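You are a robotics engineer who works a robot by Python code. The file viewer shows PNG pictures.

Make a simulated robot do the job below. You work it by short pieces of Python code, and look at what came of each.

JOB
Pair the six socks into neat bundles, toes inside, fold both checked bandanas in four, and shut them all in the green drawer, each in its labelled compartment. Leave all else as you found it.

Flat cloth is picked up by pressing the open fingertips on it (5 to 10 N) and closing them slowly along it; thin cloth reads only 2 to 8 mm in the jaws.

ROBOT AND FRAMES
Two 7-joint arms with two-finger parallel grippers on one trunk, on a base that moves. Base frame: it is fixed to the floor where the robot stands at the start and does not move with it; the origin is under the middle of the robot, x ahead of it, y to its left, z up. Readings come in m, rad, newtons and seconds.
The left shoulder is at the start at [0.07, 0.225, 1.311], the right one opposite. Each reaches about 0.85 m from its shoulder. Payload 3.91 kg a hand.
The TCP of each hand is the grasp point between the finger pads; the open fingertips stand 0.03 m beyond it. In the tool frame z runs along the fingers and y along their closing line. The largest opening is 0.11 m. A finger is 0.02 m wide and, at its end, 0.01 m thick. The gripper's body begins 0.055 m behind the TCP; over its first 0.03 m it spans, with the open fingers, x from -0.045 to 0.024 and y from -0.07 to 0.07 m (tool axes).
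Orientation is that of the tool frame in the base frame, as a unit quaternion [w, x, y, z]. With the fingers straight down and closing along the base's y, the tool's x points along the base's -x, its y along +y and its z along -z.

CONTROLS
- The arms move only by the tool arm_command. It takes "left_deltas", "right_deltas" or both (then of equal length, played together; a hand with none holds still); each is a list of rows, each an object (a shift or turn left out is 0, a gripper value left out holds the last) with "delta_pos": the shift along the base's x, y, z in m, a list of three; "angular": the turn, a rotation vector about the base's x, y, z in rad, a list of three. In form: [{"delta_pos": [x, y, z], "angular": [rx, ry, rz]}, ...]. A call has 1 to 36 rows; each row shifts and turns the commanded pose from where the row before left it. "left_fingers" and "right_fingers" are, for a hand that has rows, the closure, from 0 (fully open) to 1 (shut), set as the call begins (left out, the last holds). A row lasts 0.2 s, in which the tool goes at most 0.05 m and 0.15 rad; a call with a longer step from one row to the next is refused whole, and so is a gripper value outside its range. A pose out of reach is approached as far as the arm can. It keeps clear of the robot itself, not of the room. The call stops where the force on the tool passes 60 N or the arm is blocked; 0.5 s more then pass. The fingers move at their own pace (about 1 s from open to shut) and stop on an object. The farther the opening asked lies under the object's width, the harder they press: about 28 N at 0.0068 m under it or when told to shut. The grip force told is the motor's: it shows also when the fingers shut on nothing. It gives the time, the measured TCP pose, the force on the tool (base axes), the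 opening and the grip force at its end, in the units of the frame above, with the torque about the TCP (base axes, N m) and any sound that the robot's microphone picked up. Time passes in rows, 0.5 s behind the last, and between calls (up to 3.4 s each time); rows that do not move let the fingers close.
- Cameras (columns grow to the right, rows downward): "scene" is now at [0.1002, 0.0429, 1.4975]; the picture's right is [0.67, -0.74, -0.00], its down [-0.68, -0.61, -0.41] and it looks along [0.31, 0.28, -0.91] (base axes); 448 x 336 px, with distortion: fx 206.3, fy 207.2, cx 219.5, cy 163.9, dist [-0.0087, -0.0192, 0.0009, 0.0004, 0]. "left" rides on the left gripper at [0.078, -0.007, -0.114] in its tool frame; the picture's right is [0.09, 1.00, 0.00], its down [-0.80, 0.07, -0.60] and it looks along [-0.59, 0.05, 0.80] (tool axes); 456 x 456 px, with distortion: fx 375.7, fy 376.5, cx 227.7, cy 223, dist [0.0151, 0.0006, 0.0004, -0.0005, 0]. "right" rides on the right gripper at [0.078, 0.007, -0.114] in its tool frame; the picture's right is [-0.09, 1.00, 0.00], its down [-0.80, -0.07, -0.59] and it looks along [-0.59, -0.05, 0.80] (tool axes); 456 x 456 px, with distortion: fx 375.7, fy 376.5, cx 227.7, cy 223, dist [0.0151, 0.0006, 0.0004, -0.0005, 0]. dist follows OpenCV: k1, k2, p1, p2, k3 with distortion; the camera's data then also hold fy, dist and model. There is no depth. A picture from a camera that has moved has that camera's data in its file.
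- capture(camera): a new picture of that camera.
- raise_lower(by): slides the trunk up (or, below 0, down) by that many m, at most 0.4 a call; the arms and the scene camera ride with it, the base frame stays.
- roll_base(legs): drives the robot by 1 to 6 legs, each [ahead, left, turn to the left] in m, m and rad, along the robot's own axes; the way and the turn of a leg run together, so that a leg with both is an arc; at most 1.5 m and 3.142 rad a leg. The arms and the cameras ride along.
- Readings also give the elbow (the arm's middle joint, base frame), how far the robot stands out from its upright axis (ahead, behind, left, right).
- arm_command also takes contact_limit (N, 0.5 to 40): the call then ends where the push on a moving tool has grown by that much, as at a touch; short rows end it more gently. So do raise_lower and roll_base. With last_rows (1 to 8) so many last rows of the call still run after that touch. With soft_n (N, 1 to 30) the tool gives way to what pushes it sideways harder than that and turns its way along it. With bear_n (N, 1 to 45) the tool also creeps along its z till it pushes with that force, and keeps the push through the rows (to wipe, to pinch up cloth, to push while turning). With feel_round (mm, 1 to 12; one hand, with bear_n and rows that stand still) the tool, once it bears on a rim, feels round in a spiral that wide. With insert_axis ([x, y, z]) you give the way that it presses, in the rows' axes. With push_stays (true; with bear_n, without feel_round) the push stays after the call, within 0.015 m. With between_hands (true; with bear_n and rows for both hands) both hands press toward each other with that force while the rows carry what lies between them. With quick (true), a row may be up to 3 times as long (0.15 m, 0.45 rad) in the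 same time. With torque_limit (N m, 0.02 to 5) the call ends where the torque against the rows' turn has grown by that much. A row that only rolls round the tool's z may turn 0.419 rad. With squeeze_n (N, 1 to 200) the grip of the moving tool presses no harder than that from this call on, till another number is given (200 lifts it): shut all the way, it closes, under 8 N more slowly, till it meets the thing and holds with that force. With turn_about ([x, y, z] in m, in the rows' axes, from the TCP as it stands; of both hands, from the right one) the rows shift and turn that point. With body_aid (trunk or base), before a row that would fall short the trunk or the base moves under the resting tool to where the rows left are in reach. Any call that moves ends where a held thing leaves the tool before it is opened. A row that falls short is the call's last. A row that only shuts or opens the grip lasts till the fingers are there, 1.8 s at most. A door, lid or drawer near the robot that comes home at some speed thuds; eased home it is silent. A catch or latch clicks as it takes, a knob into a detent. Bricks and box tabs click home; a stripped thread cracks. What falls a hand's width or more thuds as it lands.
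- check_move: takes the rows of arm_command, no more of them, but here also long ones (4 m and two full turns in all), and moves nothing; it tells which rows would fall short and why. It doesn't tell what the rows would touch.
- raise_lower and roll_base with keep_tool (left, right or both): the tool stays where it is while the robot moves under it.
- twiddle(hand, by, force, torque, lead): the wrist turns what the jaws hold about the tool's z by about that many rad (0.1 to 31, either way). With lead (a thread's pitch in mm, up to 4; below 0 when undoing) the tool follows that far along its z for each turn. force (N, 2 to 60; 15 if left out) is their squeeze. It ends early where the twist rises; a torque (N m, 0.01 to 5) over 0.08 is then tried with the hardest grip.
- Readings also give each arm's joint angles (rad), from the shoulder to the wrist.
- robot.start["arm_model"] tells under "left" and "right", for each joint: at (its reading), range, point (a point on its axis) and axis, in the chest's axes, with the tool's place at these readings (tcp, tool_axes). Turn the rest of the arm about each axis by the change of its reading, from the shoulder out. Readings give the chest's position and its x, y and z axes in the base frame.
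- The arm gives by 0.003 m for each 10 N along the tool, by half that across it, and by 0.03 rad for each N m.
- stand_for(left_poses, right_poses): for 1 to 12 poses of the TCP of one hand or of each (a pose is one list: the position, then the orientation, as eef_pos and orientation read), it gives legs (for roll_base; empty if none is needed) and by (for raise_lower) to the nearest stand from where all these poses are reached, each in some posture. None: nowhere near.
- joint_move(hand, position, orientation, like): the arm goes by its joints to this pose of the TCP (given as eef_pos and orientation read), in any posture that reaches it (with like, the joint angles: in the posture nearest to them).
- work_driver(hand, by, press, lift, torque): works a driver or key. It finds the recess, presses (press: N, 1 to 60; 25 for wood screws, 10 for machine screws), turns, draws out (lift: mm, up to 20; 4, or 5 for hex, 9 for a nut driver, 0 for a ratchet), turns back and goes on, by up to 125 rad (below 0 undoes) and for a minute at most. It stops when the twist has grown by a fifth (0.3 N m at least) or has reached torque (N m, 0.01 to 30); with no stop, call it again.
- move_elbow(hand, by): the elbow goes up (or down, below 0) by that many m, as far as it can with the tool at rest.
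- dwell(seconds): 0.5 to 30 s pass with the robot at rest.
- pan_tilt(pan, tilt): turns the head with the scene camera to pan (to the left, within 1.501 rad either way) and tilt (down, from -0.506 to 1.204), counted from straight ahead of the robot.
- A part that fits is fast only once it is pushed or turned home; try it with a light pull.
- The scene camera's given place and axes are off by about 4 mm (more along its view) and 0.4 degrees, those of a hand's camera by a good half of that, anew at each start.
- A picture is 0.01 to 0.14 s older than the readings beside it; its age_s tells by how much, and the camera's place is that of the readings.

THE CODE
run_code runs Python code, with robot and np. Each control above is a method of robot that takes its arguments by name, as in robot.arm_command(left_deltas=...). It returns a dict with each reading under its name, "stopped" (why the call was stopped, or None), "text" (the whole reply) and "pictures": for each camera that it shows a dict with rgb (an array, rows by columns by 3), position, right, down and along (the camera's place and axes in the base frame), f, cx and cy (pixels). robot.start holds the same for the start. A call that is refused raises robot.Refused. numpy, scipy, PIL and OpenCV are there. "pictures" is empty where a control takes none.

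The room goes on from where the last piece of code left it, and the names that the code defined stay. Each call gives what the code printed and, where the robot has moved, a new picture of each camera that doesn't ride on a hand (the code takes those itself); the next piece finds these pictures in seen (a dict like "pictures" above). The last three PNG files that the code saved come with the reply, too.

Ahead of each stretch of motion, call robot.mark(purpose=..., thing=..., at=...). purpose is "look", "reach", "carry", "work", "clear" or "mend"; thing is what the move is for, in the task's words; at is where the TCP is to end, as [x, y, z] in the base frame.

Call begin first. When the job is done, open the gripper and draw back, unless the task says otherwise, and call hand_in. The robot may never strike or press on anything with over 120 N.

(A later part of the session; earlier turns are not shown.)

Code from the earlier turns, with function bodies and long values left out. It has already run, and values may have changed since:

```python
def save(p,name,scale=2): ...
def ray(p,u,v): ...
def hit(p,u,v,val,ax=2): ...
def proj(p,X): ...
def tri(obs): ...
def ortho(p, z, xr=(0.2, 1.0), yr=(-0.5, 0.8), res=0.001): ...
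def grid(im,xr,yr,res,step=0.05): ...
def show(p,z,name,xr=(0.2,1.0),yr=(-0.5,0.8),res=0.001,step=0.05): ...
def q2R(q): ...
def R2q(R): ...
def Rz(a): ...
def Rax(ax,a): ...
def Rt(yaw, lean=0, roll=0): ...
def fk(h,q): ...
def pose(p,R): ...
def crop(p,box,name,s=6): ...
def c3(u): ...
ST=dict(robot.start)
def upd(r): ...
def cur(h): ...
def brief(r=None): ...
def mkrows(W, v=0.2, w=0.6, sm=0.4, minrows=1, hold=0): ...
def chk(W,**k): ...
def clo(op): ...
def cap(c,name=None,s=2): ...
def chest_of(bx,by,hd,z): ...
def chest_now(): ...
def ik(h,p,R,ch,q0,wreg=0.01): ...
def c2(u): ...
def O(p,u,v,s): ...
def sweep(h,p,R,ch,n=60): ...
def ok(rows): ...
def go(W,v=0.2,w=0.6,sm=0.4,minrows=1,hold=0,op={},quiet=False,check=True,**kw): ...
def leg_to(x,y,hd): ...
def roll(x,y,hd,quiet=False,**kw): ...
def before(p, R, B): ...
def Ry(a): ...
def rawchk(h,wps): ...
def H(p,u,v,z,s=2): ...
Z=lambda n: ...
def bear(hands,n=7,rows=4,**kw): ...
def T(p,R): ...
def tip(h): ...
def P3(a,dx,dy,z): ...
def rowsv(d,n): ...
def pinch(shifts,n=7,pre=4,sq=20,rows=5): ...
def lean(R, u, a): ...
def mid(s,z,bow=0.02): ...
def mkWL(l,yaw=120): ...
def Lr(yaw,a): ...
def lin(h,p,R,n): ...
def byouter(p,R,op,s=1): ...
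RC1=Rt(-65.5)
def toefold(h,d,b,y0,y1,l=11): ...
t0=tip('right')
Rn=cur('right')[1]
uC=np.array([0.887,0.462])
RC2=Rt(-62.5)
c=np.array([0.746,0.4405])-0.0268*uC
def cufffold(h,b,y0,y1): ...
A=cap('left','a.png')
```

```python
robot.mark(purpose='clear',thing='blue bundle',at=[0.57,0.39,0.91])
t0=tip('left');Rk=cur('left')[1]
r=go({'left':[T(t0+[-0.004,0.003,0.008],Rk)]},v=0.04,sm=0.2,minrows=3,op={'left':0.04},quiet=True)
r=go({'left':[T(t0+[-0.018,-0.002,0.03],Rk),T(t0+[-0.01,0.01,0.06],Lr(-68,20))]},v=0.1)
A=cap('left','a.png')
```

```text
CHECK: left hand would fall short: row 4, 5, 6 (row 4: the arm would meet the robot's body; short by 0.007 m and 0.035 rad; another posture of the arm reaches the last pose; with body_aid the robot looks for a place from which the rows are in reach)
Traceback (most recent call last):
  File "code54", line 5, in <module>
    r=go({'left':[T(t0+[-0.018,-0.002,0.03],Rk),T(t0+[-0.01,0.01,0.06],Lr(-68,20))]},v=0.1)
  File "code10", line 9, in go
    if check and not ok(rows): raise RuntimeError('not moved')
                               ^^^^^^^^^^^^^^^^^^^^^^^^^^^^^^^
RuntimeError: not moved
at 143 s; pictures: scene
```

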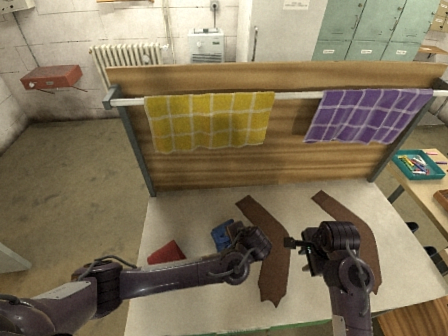

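```python
t0=tip('left')
cands=[[T(t0+[-0.004,0.002,0.03],Rk),T(t0+[0.02,0.04,0.05],Lr(-68,26))],[T(t0+[0.003,0.006,0.03],Rk),T(t0+[0.04,0.06,0.05],Lr(-68,26))],[T(t0+[0.01,0.01,0.025],Rk),T(t0+[0.05,0.08,0.045],Rk)]]
def first(h,cands,**k):
    for W in cands:
        rows,_=mkrows({h:W},**{a:b for a,b in k.items() if a in('v','w','sm')})
        if ok(rows): return go({h:W},**k)
    raise RuntimeError('none')
r=first('left',cands,v=0.1)
A=cap('left','a.png');S=cap('scene');crop(S,(190,195,280,285),'b.png',10)
```

```text
CHECK: left hand would fall short: row 6, 7 (row 6: the arm would meet the robot's body; short by 0.011 m and 0.017 rad; another posture of the arm reaches the last pose; with body_aid the robot looks for a place from which the rows are in reach)
CHECK: left hand would fall short: row 7, 8 (row 7: the arm would meet the robot's body; short by 0.012 m and 0.017 rad; another posture of the arm reaches the last pose; with body_aid the robot looks for a place from which the rows are in reach)
  > left joints allow a turn about the tool's z of: [3.84, -4.014]
left [0.6138 0.4491 0.9063] z [ 0.46  0.17 -0.87] y [0.82 0.3  0.49] F [ 1.  -0.6 -0.7] open 0.0403 gf 0.1 q [ 0.29  0.39 -0.78  1.82 -0.32 -1.64  0.12] elb [0.3639, 0.737, 1.044]
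right [0.4652 0.1698 0.9099] z [ 0.14 -0.   -0.99] y [ 0.99 -0.09  0.14] F [-2.4 -0.9  0.4] open 0.0343 gf 0.1 q [-0.21 -0.07  0.    2.08 -0.17 -1.73  1.55] elb [0.098, 0.256, 1.014]
base [0.1266, 0.4616, -0.253] chest [0.1271, 0.4609, 1.3106] out [0.52, 0.26, 0.4, 0.28] t 145.8
at 146 s; pictures: scene, a.png, b.png
```

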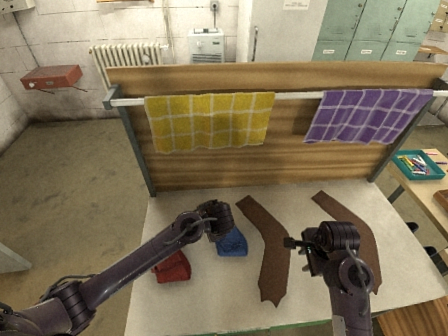

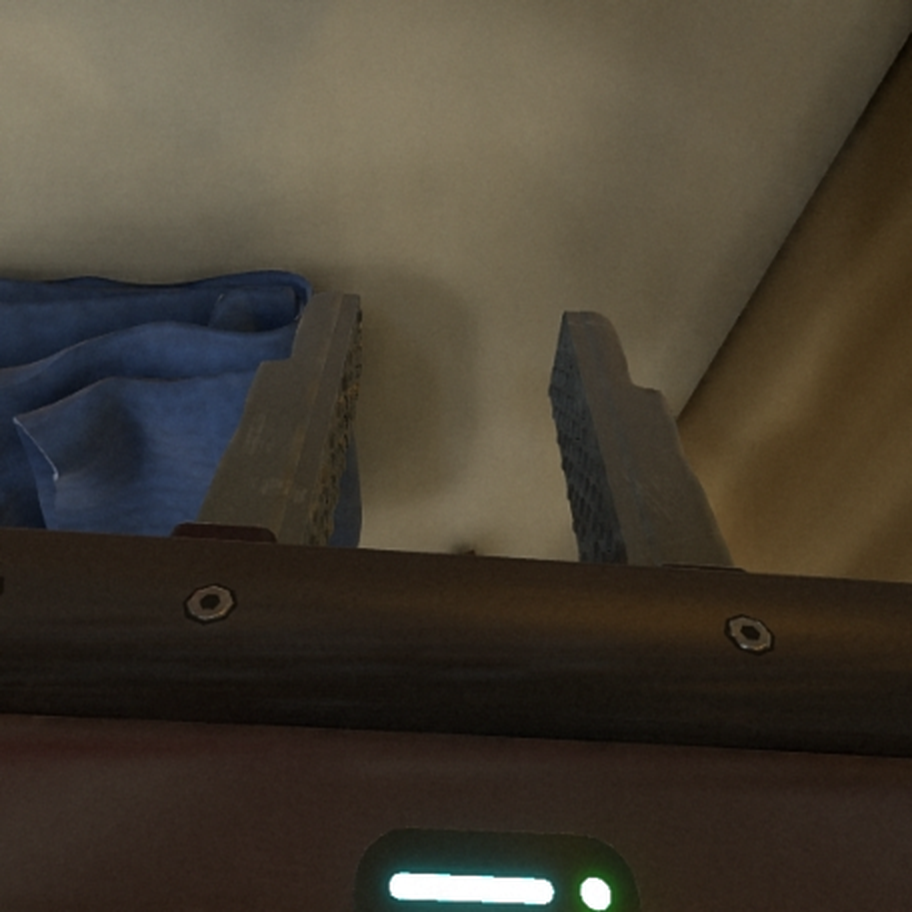

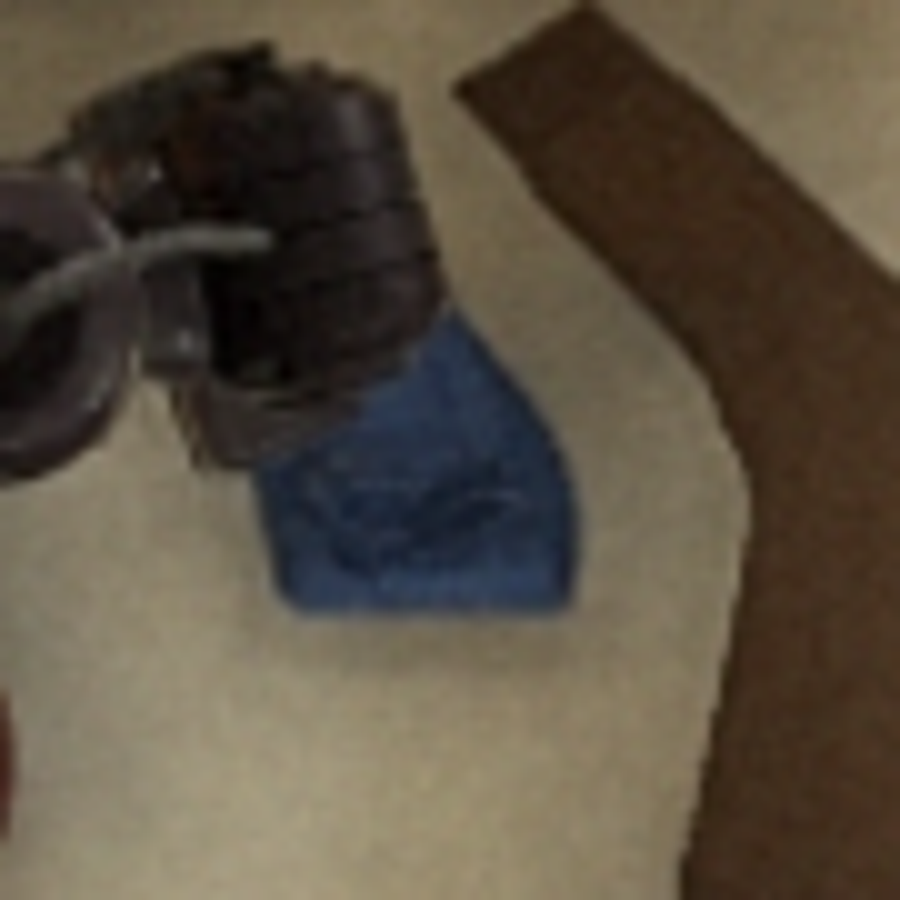

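```python
Bd=(0.125,0.06,-20)
pr,Rr=before(*T([0.422,-0.058,0.865],Rt(-117)),Bd);pl,Rl=before(*T([0.655,-0.005,0.872],Ry(18)@Rt(-62)),Bd)
print(pr,pl)
robot.mark(purpose='reach',thing='brown sock at the right',at=[0.422,-0.058,0.895])
r=go({'right':[(pr,Rr)],'left':[(pl,Rl)]},op={'left':0.04,'right':0.06},quiet=True)
r=roll(*Bd)
B=cap('right','a.png');S=cap('scene')
show(S,0.803,'c.png',(0.3,0.85),(-0.30,0.45),0.0005,0.05)
```

```text
[0.4335 0.3726 0.895 ] [0.6512 0.4468 0.9005]
left [ 0.6457 -0.0098  0.8998] z [ 0.31 -0.   -0.95] y [0.84 0.47 0.27] F [ 1.2 -1.2 -0.3] open 0.0403 gf 0.0 q [ 0.19  0.16 -0.42  1.7  -0.3  -1.58 -0.01] elb [0.349, 0.253, 1.022]
right [ 0.4218 -0.0615  0.8954] z [-0.  0. -1.] y [ 0.89 -0.45 -0.  ] F [-1.2 -1.1 -0.6] open 0.0603 gf 0.1 q [-0.1   0.1  -0.72  1.98  0.03 -1.83  2.38] elb [0.089, -0.19, 1.011]
base [0.1198, 0.0544, -0.353] chest [0.1262, 0.0577, 1.3106] out [0.55, 0.26, 0.33, 0.31] t 150.5
at 151 s; pictures: scene, a.png, c.png
```

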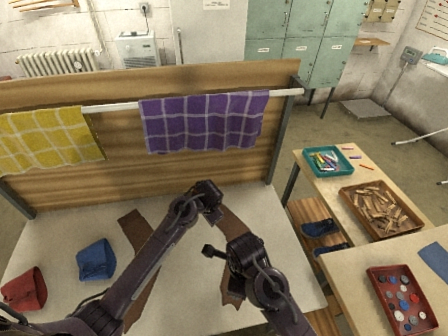

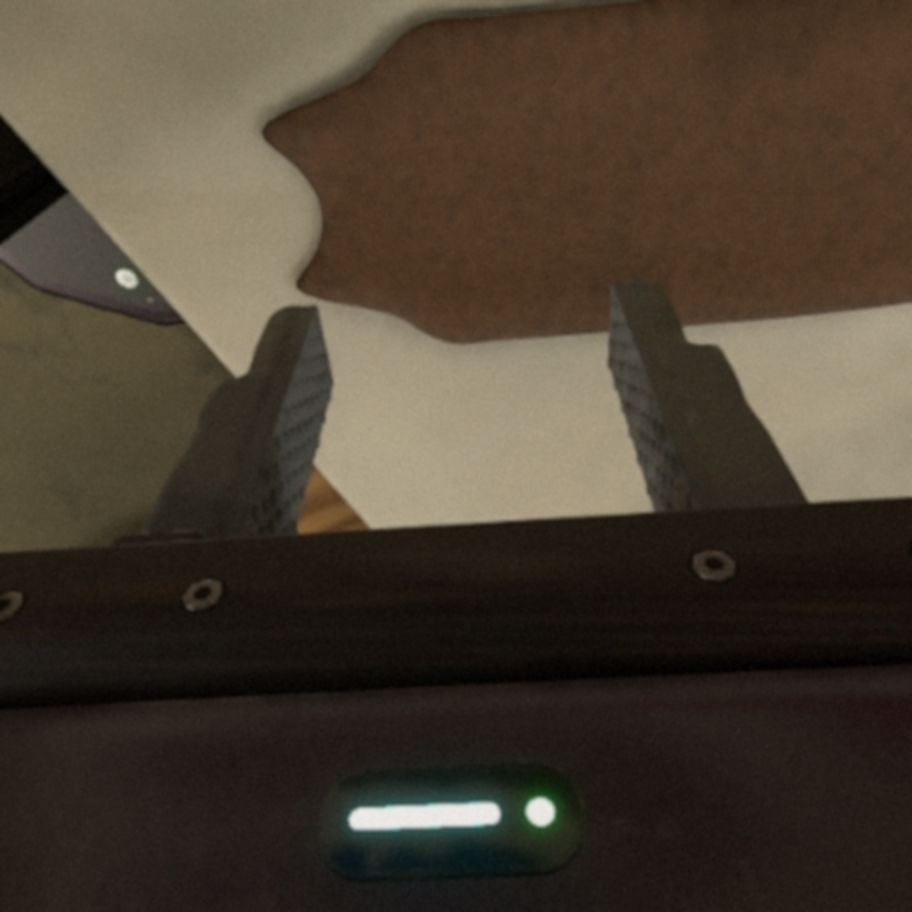

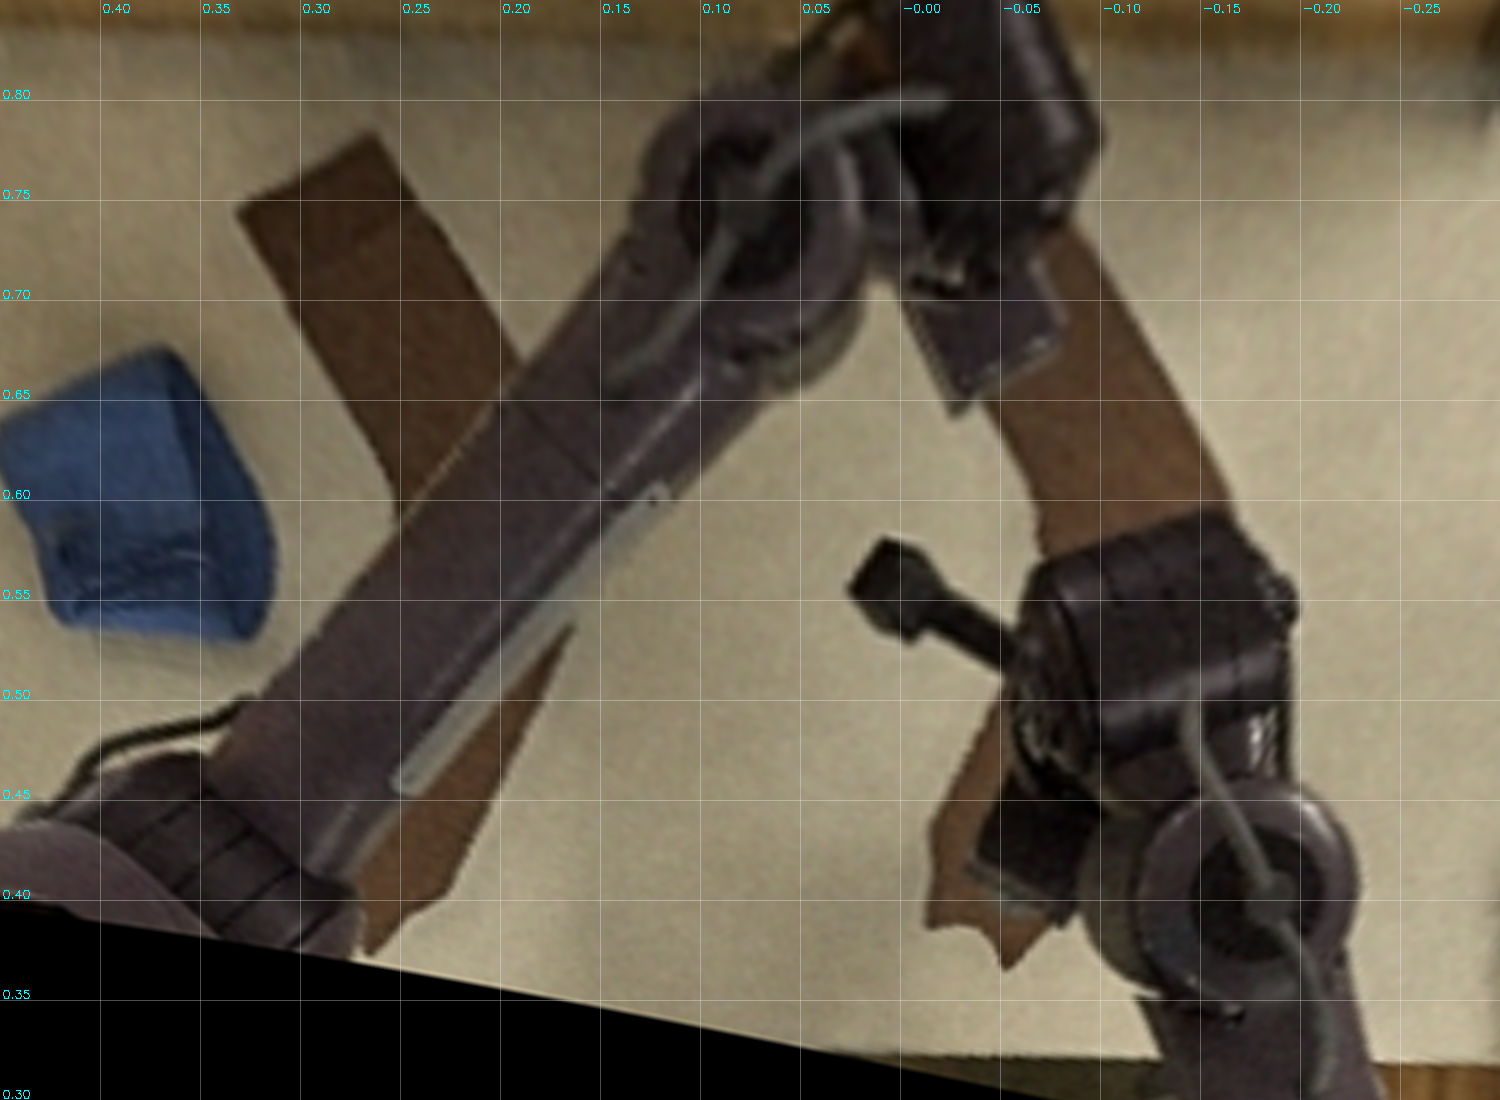

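```python
pts=np.array([H(B,u,v,0.803)[:2] for u,v in[(262,131),(297,287),(415,22),(455,343),(650,0),(700,323)]]);print(pts)
sp=pts[:2].mean(0);f=(pts[4]+pts[5]-pts[2]-pts[3]);f/=np.linalg.norm(f);print(sp,f,np.degrees(np.arctan2(f[1],f[0])))
yawT=np.degrees(np.arctan2(f[1],f[0]))-90;RT=Rt(yawT);c=sp+0.051*f
robot.mark(purpose='reach',thing='brown sock toe',at=[float(c[0]),float(c[1]),0.833])
r=go({'right':[T([*c,0.835],RT),T([*c,0.806],RT)]},v=[0.12,0.07],quiet=True)
r=pinch({'right':0.026*f},rows=7)
B=cap('right','c.png')
t0=tip('right');print(t0)
robot.mark(purpose='reach',thing='brown sock cuff',at=[0.71,-0.04,0.875])
r=go({'right':[T(t0+[-0.004,0,0.005],RT),T(t0+[-0.02,0.002,0.005],RT)],'left':[T([0.67,-0.018,0.865],Ry(15)@Rt(-62)),T([0.712,-0.04,0.845],Ry(4)@Rt(-62))]},v=0.1)
A=cap('left','a.png');show(A,0.803,'b.png',(0.6,0.84),(-0.15,0.07),0.00025,0.02)
```

```text
[[ 0.3931 -0.0115]
 [ 0.3731 -0.0504]
 [ 0.4408 -0.0119]
 [ 0.4029 -0.0908]
 [ 0.4905 -0.0376]
 [ 0.4699 -0.1245]]
[ 0.3831 -0.0309] [ 0.8916 -0.4529] -26.92859518471784
pressed [('right', array([ 0.4286, -0.0566,  0.8322]), [-1.5, -0.5, 6.0])]
  > right joints allow a turn about the tool's z of: [1.745, -2.618]
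left [ 0.6451 -0.0125  0.9   ] z [ 0.31 -0.   -0.95] y [0.84 0.47 0.28] F [ 1.4 -0.8 -0.5] open 0.0403 gf 0.0 q [ 0.19  0.16 -0.42  1.7  -0.3  -1.58 -0.01] elb [0.349, 0.252, 1.022]
right [ 0.452  -0.0676  0.8323] z [ 0.  0. -1.] y [ 0.89 -0.46  0.  ] F [-0.1  1.2  5.9] open 0.0052 gf 16.3 q [-0.06  0.05 -0.68  1.74  0.04 -1.66  2.33] elb [0.108, -0.182, 1.01]
base [0.1205, 0.0553, -0.355] chest [0.1252, 0.0548, 1.3107] out [0.55, 0.26, 0.33, 0.3] t 155.7
[ 0.4521 -0.0675  0.8023]
  > left joints allow a turn about the tool's z of: [4.189, -3.142]
  > right joints allow a turn about the tool's z of: [1.571, -2.443]
left [ 0.7103 -0.0388  0.8742] z [ 0.07  0.   -1.  ] y [0.88 0.47 0.06] F [ 0.6 -0.1 -1.4] open 0.0403 gf 0.1 q [ 0.47 -0.06 -0.18  1.19 -0.34 -1.6  -0.2 ] elb [0.402, 0.168, 1.054]
right [ 0.4311 -0.0651  0.834 ] z [-0.  0. -1.] y [ 0.89 -0.45 -0.  ] F [ 0.7 -0.3  0.6] open 0.0049 gf 16.9 q [-0.1   0.09 -0.71  1.8   0.06 -1.66  2.34] elb [0.09, -0.189, 1.011]
base [0.1205, 0.0553, -0.355] chest [0.1261, 0.0543, 1.3106] out [0.64, 0.26, 0.28, 0.31] t 158.0
at 158 s; pictures: scene, c.png, a.png, b.png
```

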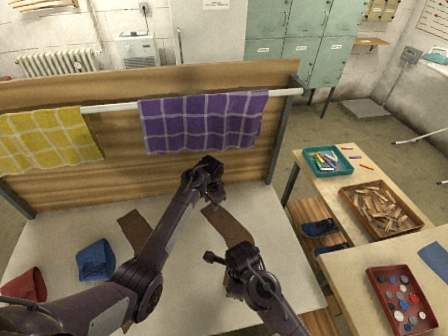

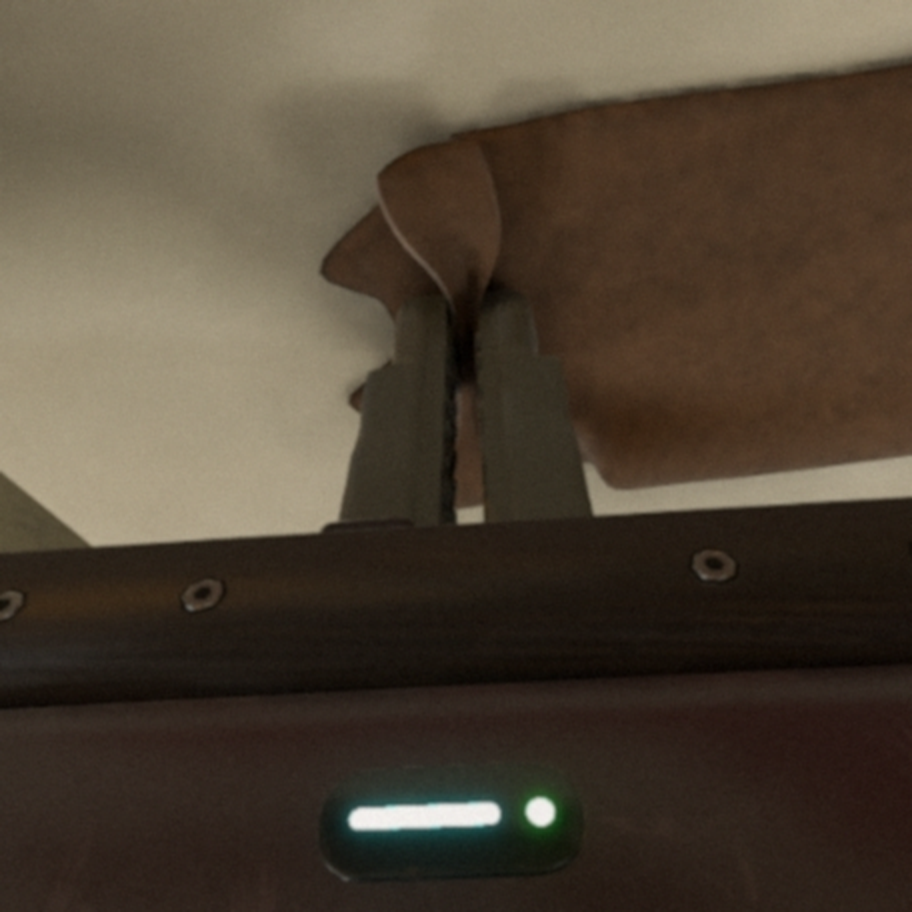

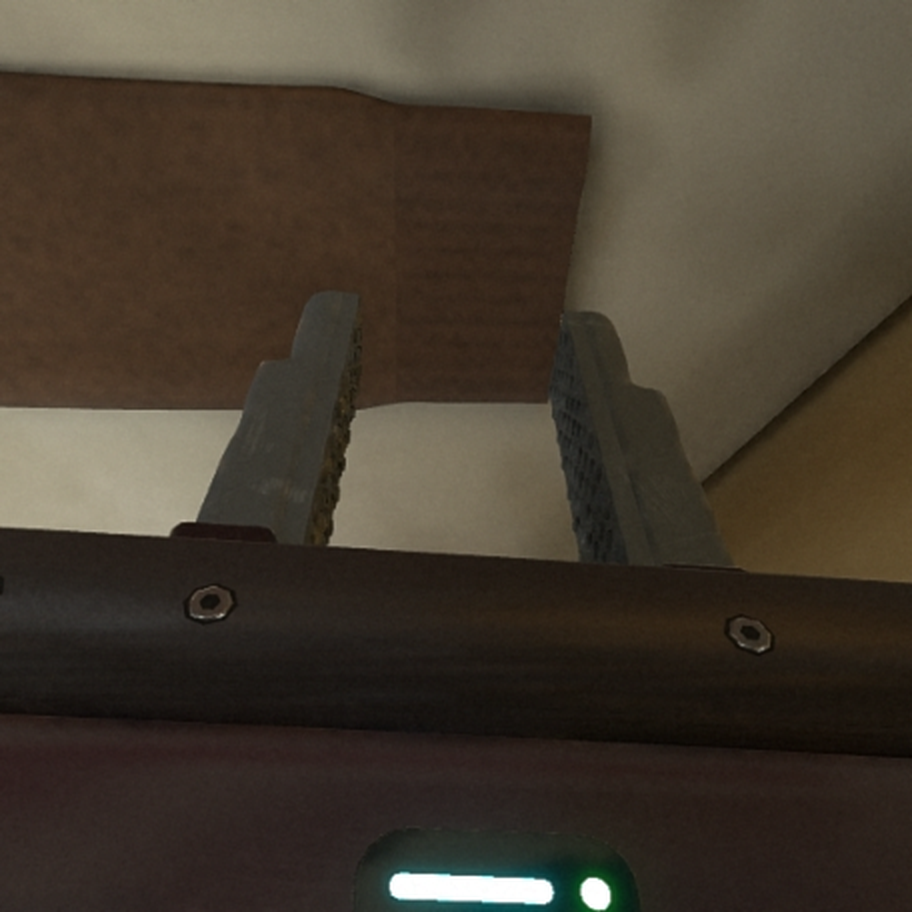

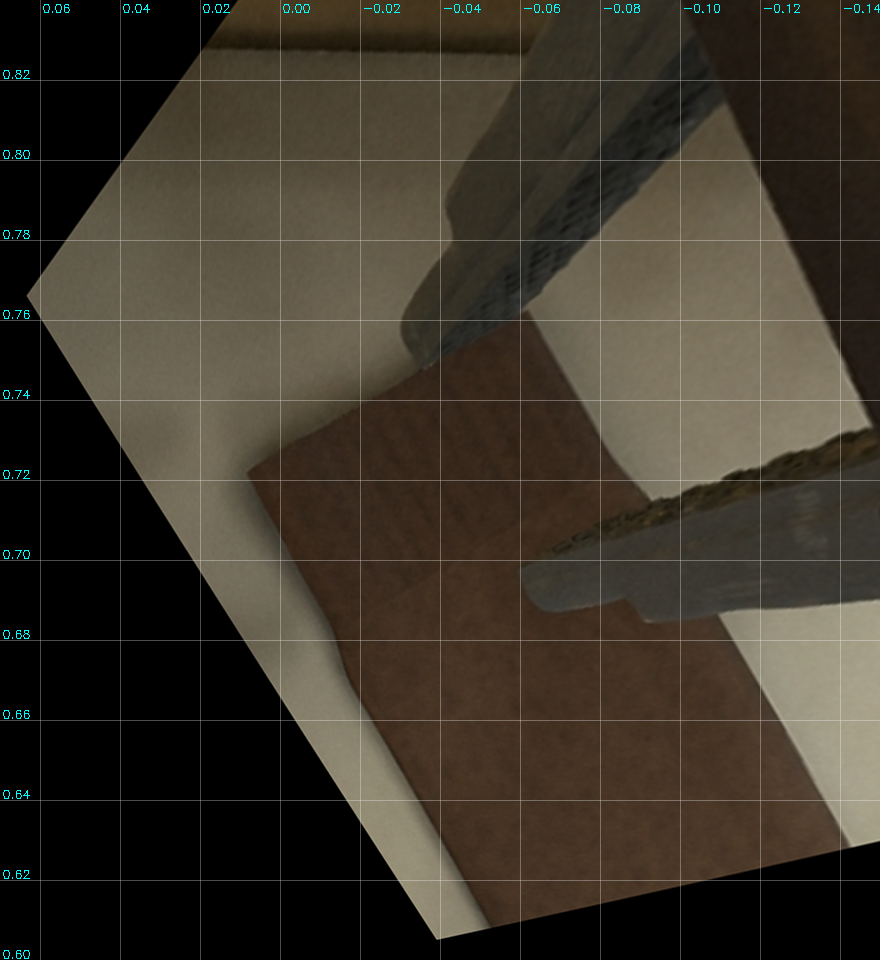

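```python
eB=np.array([0.7425,-0.027]);uB=np.array([0.868,0.497]);RC=Rt(-60.2);c=eB-0.0255*uB
robot.mark(purpose='reach',thing='brown sock cuff',at=[float(c[0]),float(c[1]),0.833])
r=go({'left':[T([*c,0.825],RC),T([*c,0.806],RC)]},v=[0.1,0.07],quiet=True)
r=pinch({'left':-0.017*uB},rows=6)
A=cap('left','c.png');print(tip('left'),tip('right'))
assert ST['left_opening']>0.002
Be=(0.125,0.335,-20)
gT=np.array([0.458,0.248]);gC=np.array([0.725,0.273]);RT1=Rt(-116);RC1=Rt(-58.7)
hr=before(*T([gT[0]-0.006,gT[1]-0.068,0.93],Ry(12)@RT1),Be);hl=before(*T([gC[0]-0.005,gC[1]-0.068,0.93],Ry(30)@RC1),Be)
tl=tip('left');tr=tip('right')
robot.mark(purpose='carry',thing='brown sock onto its mate',at=[0.705,0.205,0.955])
r=go({'left':[T(tl+[0.002,-0.002,0.045],Ry(12)@RC),hl],'right':[T(tr+[0.008,-0.002,0.045],Ry(4)@RT),hr]},v=0.12,quiet=True)
r=roll(*Be)
A=cap('left','a.png');B=cap('right');S=cap('scene')
show(S,0.803,'b.png',(0.33,0.85),(0.0,0.62),0.0005,0.05)
print(tip('left'),tip('right'),S['position'])
```

```text
pressed [('left', array([ 0.7208, -0.0403,  0.8329]), [-1.6, 1.1, 6.7])]
  > left joints allow a turn about the tool's z of: [5.061, -1.92]
left [ 0.7074 -0.0484  0.8328] z [ 0.01 -0.   -1.  ] y [0.87 0.5  0.01] F [ 3.4 -0.2  6. ] open 0.0034 gf 28.1 q [ 0.53 -0.08 -0.18  0.99 -0.3  -1.51 -0.19] elb [0.413, 0.158, 1.063]
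right [ 0.4308 -0.0651  0.834 ] z [-0.  0. -1.] y [ 0.89 -0.45 -0.  ] F [0.6 0.  0.7] open 0.0049 gf 16.2 q [-0.1   0.09 -0.71  1.8   0.06 -1.66  2.34] elb [0.09, -0.189, 1.011]
base [0.1205, 0.0553, -0.355] chest [0.1252, 0.0544, 1.3106] out [0.64, 0.26, 0.28, 0.31] t 162.2
[ 0.7076 -0.0485  0.8028] [ 0.4308 -0.065   0.804 ]
left [0.7017 0.2074 0.9517] z [ 0.49 -0.   -0.87] y [0.74 0.52 0.42] F [ 1.3 -0.6 -1.3] open 0.0034 gf 17.3 q [ 0.48  0.18 -0.68  1.55 -0.14 -1.53  0.1 ] elb [0.425, 0.513, 1.055]
right [0.445  0.1817 0.9595] z [ 0.21 -0.01 -0.98] y [ 0.88 -0.44  0.19] F [-0.7  0.6  0.9] open 0.0047 gf 15.7 q [-0.09  0.18 -0.67  2.19  0.04 -1.81  2.33] elb [0.089, 0.065, 1.013]
base [0.1245, 0.3365, -0.348] chest [0.1294, 0.3367, 1.3105] out [0.61, 0.26, 0.34, 0.34] t 166.9
[0.7165 0.2074 0.9256] [0.4512 0.1815 0.9301] [0.2579 0.3018 1.5238]
at 167 s; pictures: scene, c.png, a.png, b.png
```

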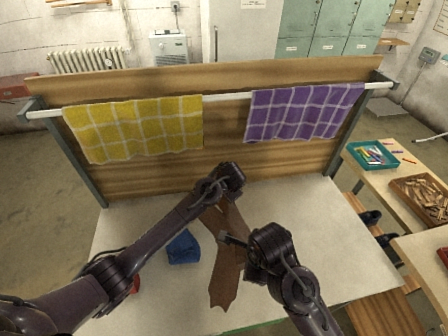

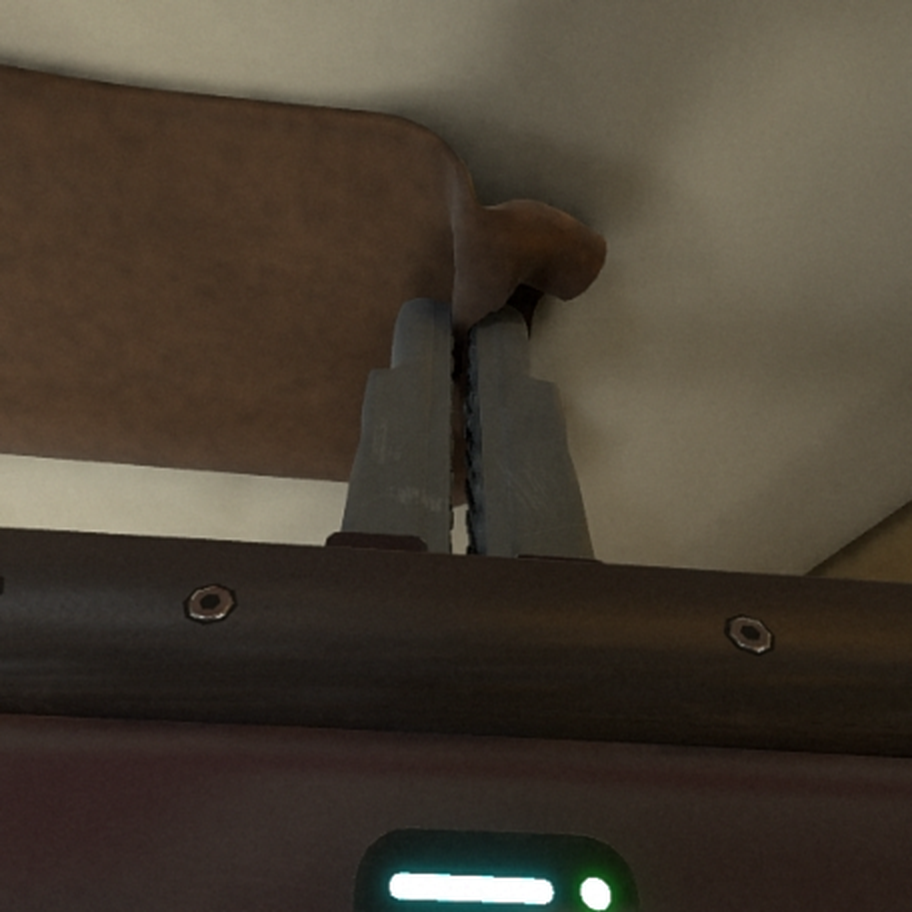

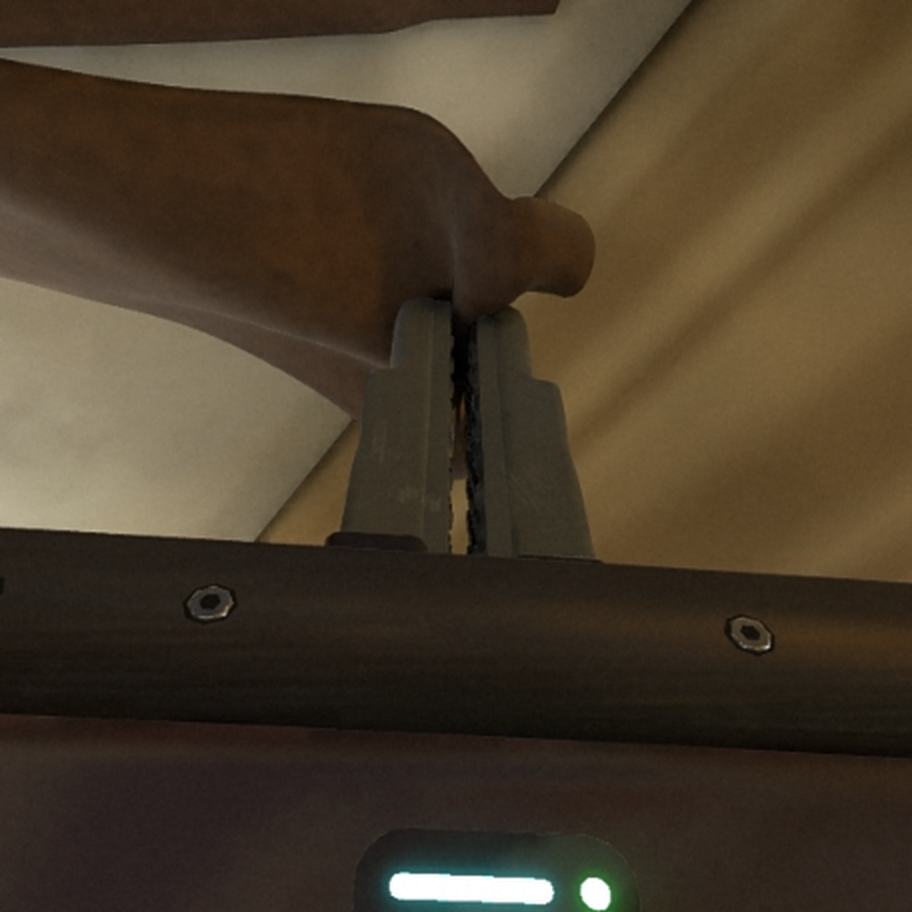

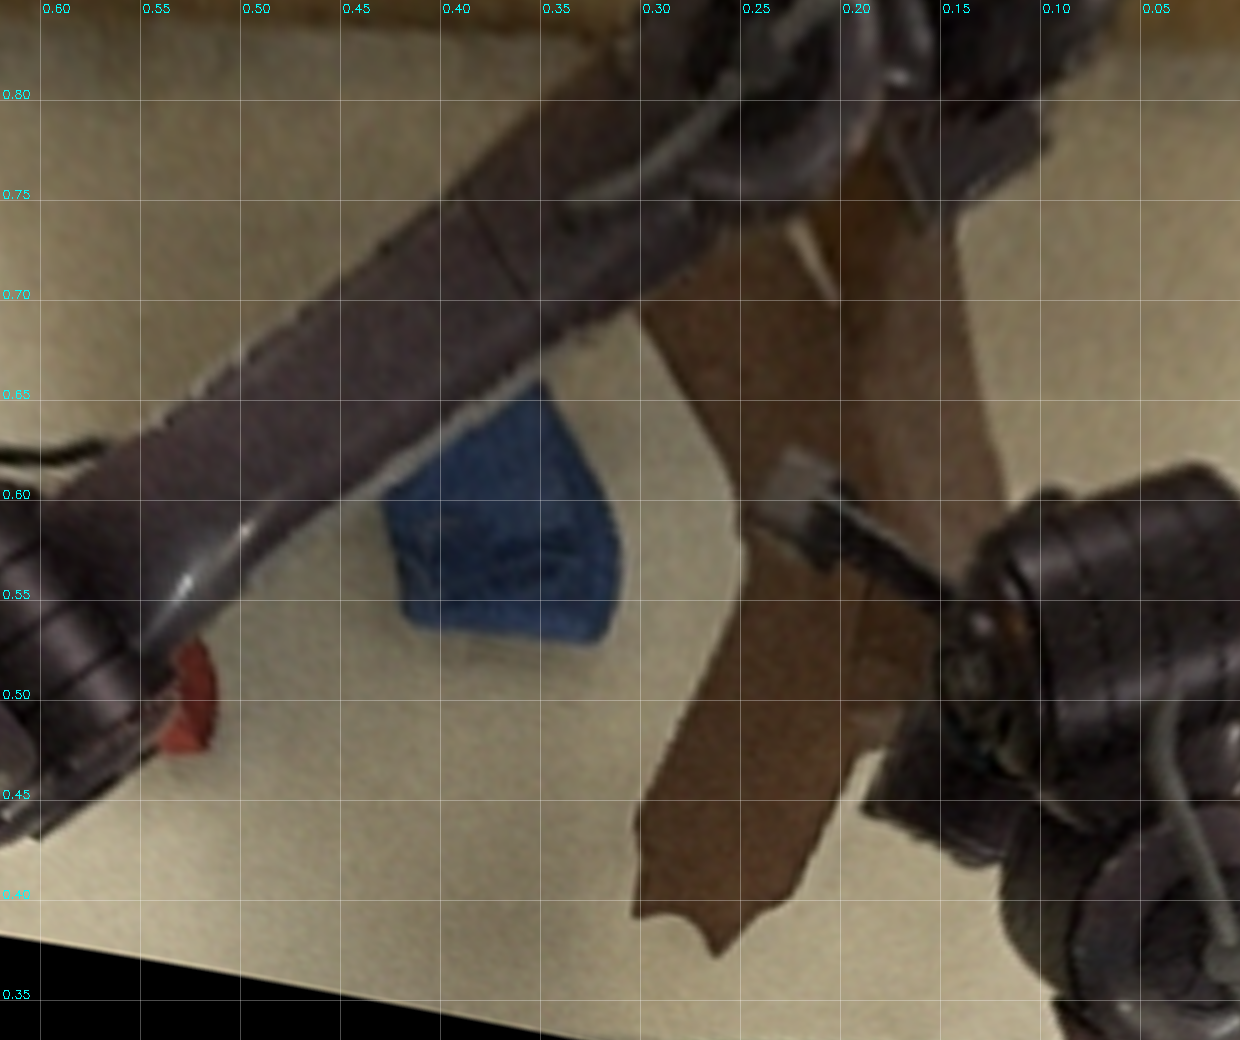

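```python
robot.mark(purpose='carry',thing='brown sock onto its mate',at=[0.712,0.265,0.845])
uC=np.array([0.855,0.52])
r=go({'right':[T(P3(gT,-0.002,-0.052,0.895),Ry(10)@RT1),T(P3(gT,0,-0.028,0.862),Ry(6)@RT1),T(P3(gT,0,-0.006,0.832),Ry(3)@RT1),T(P3(gT,-0.001,-0.001,0.809),RT1)],
      'left':[T(P3(gC,-0.002,-0.052,0.895),Ry(28)@RC1),T(P3(gC,-0.001,-0.028,0.862),lean(Ry(12)@RC1,uC,16)),T(P3(gC,0,-0.006,0.834),lean(Ry(5)@RC1,uC,25)),T(P3(gC,0,-0.002,0.819),lean(RC1,uC,30))]},v=0.08)
A=cap('left','a.png');B=cap('right','b.png');S=cap('scene')
show(S,0.805,'c.png',(0.33,0.85),(0.05,0.47),0.0005,0.05)
```

```text
> left joints allow a turn about the tool's z of: [5.236, -1.222]
  > right joints allow a turn about the tool's z of: [1.571, -2.443]
left [0.7122 0.2617 0.8448] z [ 0.43  0.26 -0.87] y [0.74 0.45 0.5 ] F [ 1.4 -0.7 -0.5] open 0.0034 gf 17.2 q [ 0.54  0.22 -0.85  1.24 -0.09 -1.49  0.14] elb [0.439, 0.516, 1.063]
right [0.4566 0.2459 0.839 ] z [-0.  0. -1.] y [ 0.9  -0.44 -0.  ] F [-1.8 -0.6  0.9] open 0.0047 gf 15.7 q [-0.02  0.03 -0.77  1.72  0.08 -1.68  2.37] elb [0.124, 0.103, 1.01]
base [0.1245, 0.3366, -0.348] chest [0.1298, 0.3364, 1.3105] out [0.61, 0.26, 0.36, 0.29] t 170.7
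at 171 s; pictures: scene, a.png, b.png, c.png
```

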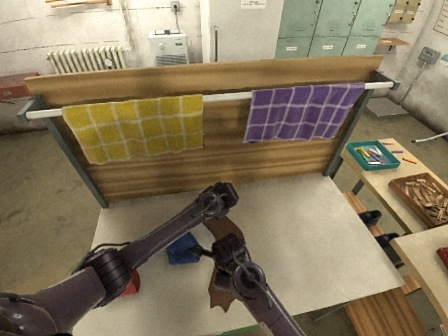

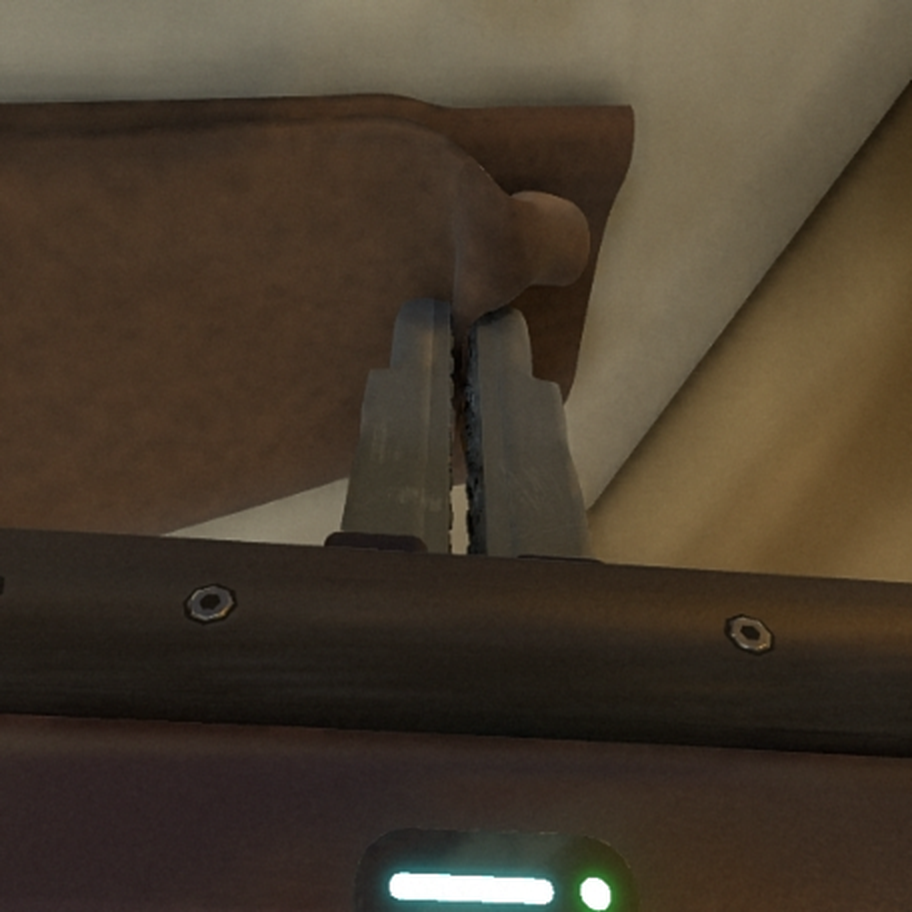

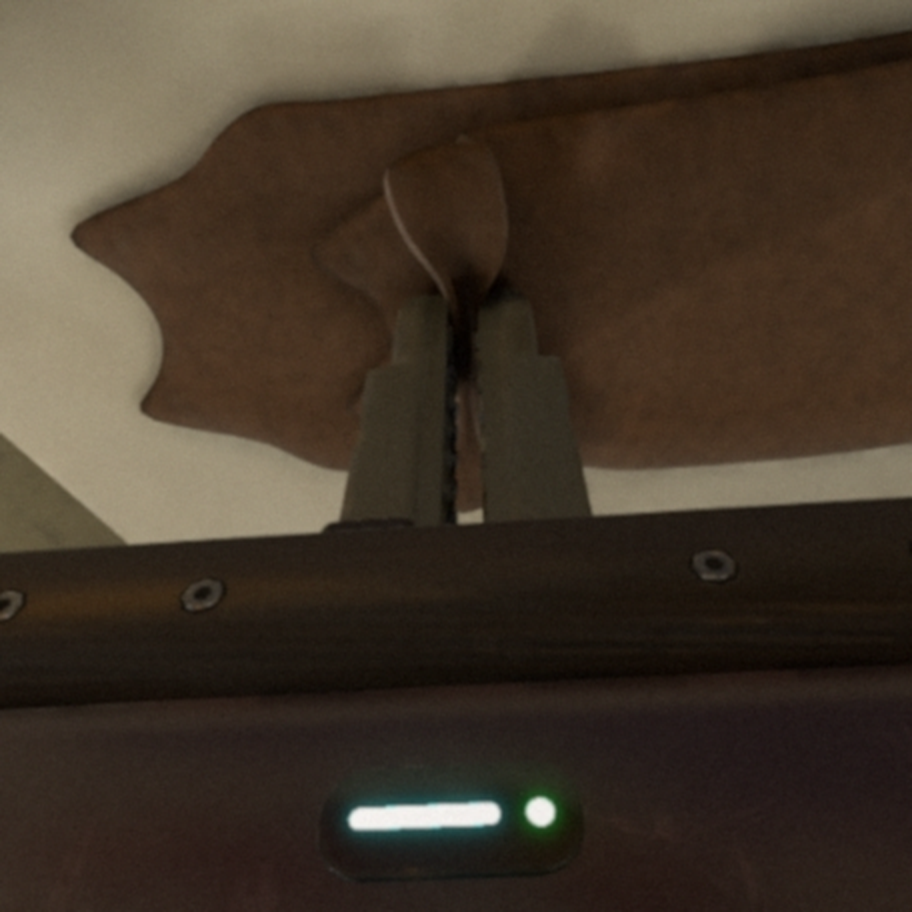

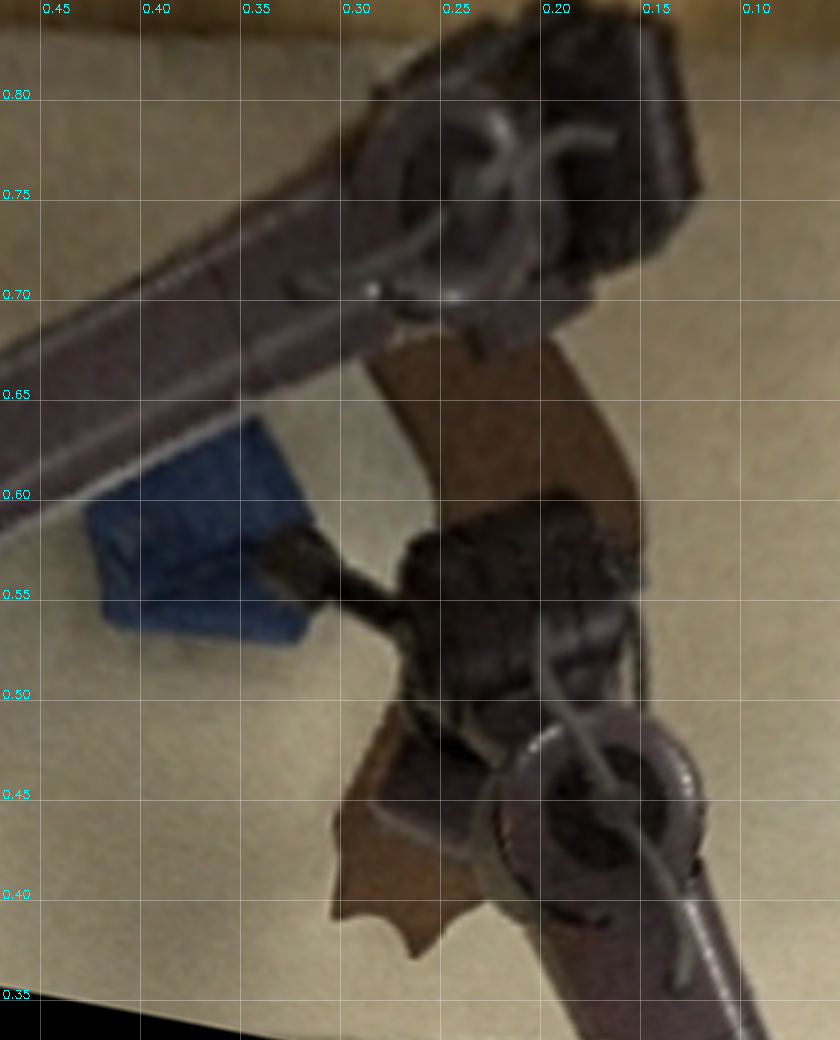

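```python
robot.mark(purpose='reach',thing='toes of the brown pair',at=[0.431,0.26,0.834])
fB=np.array([0.9,-0.438]);tr=tip('right');tl=tip('left');Rk=cur('left')[1]
print(H(B,162,345,0.803),np.dot(tr[:2]-H(B,162,345,0.803)[:2],fB))
r=go({'right':[T([*(tr[:2]-0.028*fB+[0.001,0.002]),0.807],lean(RT1,fB,1))],'left':[T(tl+0.018*Rk[:,1]+[0,0.002,-0.002],Rk)]},v=0.05,sm=0.2,op={'right':0.062,'left':0.04},quiet=True)
tl=tip('left');tr=tip('right')
r=go({'right':[T([*tr[:2],0.8055],lean(RT1,fB,1))],'left':[T(tl+[0,0.003,0.04],Rk),T([0.705,0.37,0.88],Ry(24)@RC1)]},v=0.13,quiet=True)
B=cap('right','b.png')
r=pinch({'right':0.025*fB},rows=7)
B=cap('right','a.png')
```

```text
[0.3971 0.2761 0.803 ] 0.06669964560357548
pressed [('right', array([0.4319, 0.2607, 0.833 ]), [-2.5, -0.9, 7.1])]
  > right joints allow a turn about the tool's z of: [1.571, -2.618]
left [0.693  0.3707 0.9073] z [ 0.41  0.01 -0.91] y [0.78 0.52 0.35] F [ 1.8 -0.9 -0.3] open 0.0406 gf 0.0 q [ 0.06  0.26 -0.18  1.8  -0.3  -1.45 -0.15] elb [0.329, 0.579, 1.021]
right [0.4558 0.2499 0.8335] z [ 0.01 -0.   -1.  ] y [ 0.9  -0.44  0.02] F [-1.7 -0.9  8. ] open 0.0073 gf 18.5 q [-0.01  0.04 -0.8   1.71  0.1  -1.65  2.38] elb [0.124, 0.1, 1.01]
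base [0.1245, 0.3366, -0.348] chest [0.1285, 0.3372, 1.3106] out [0.56, 0.26, 0.36, 0.29] t 177.1
at 177 s; pictures: scene, b.png, a.png
```

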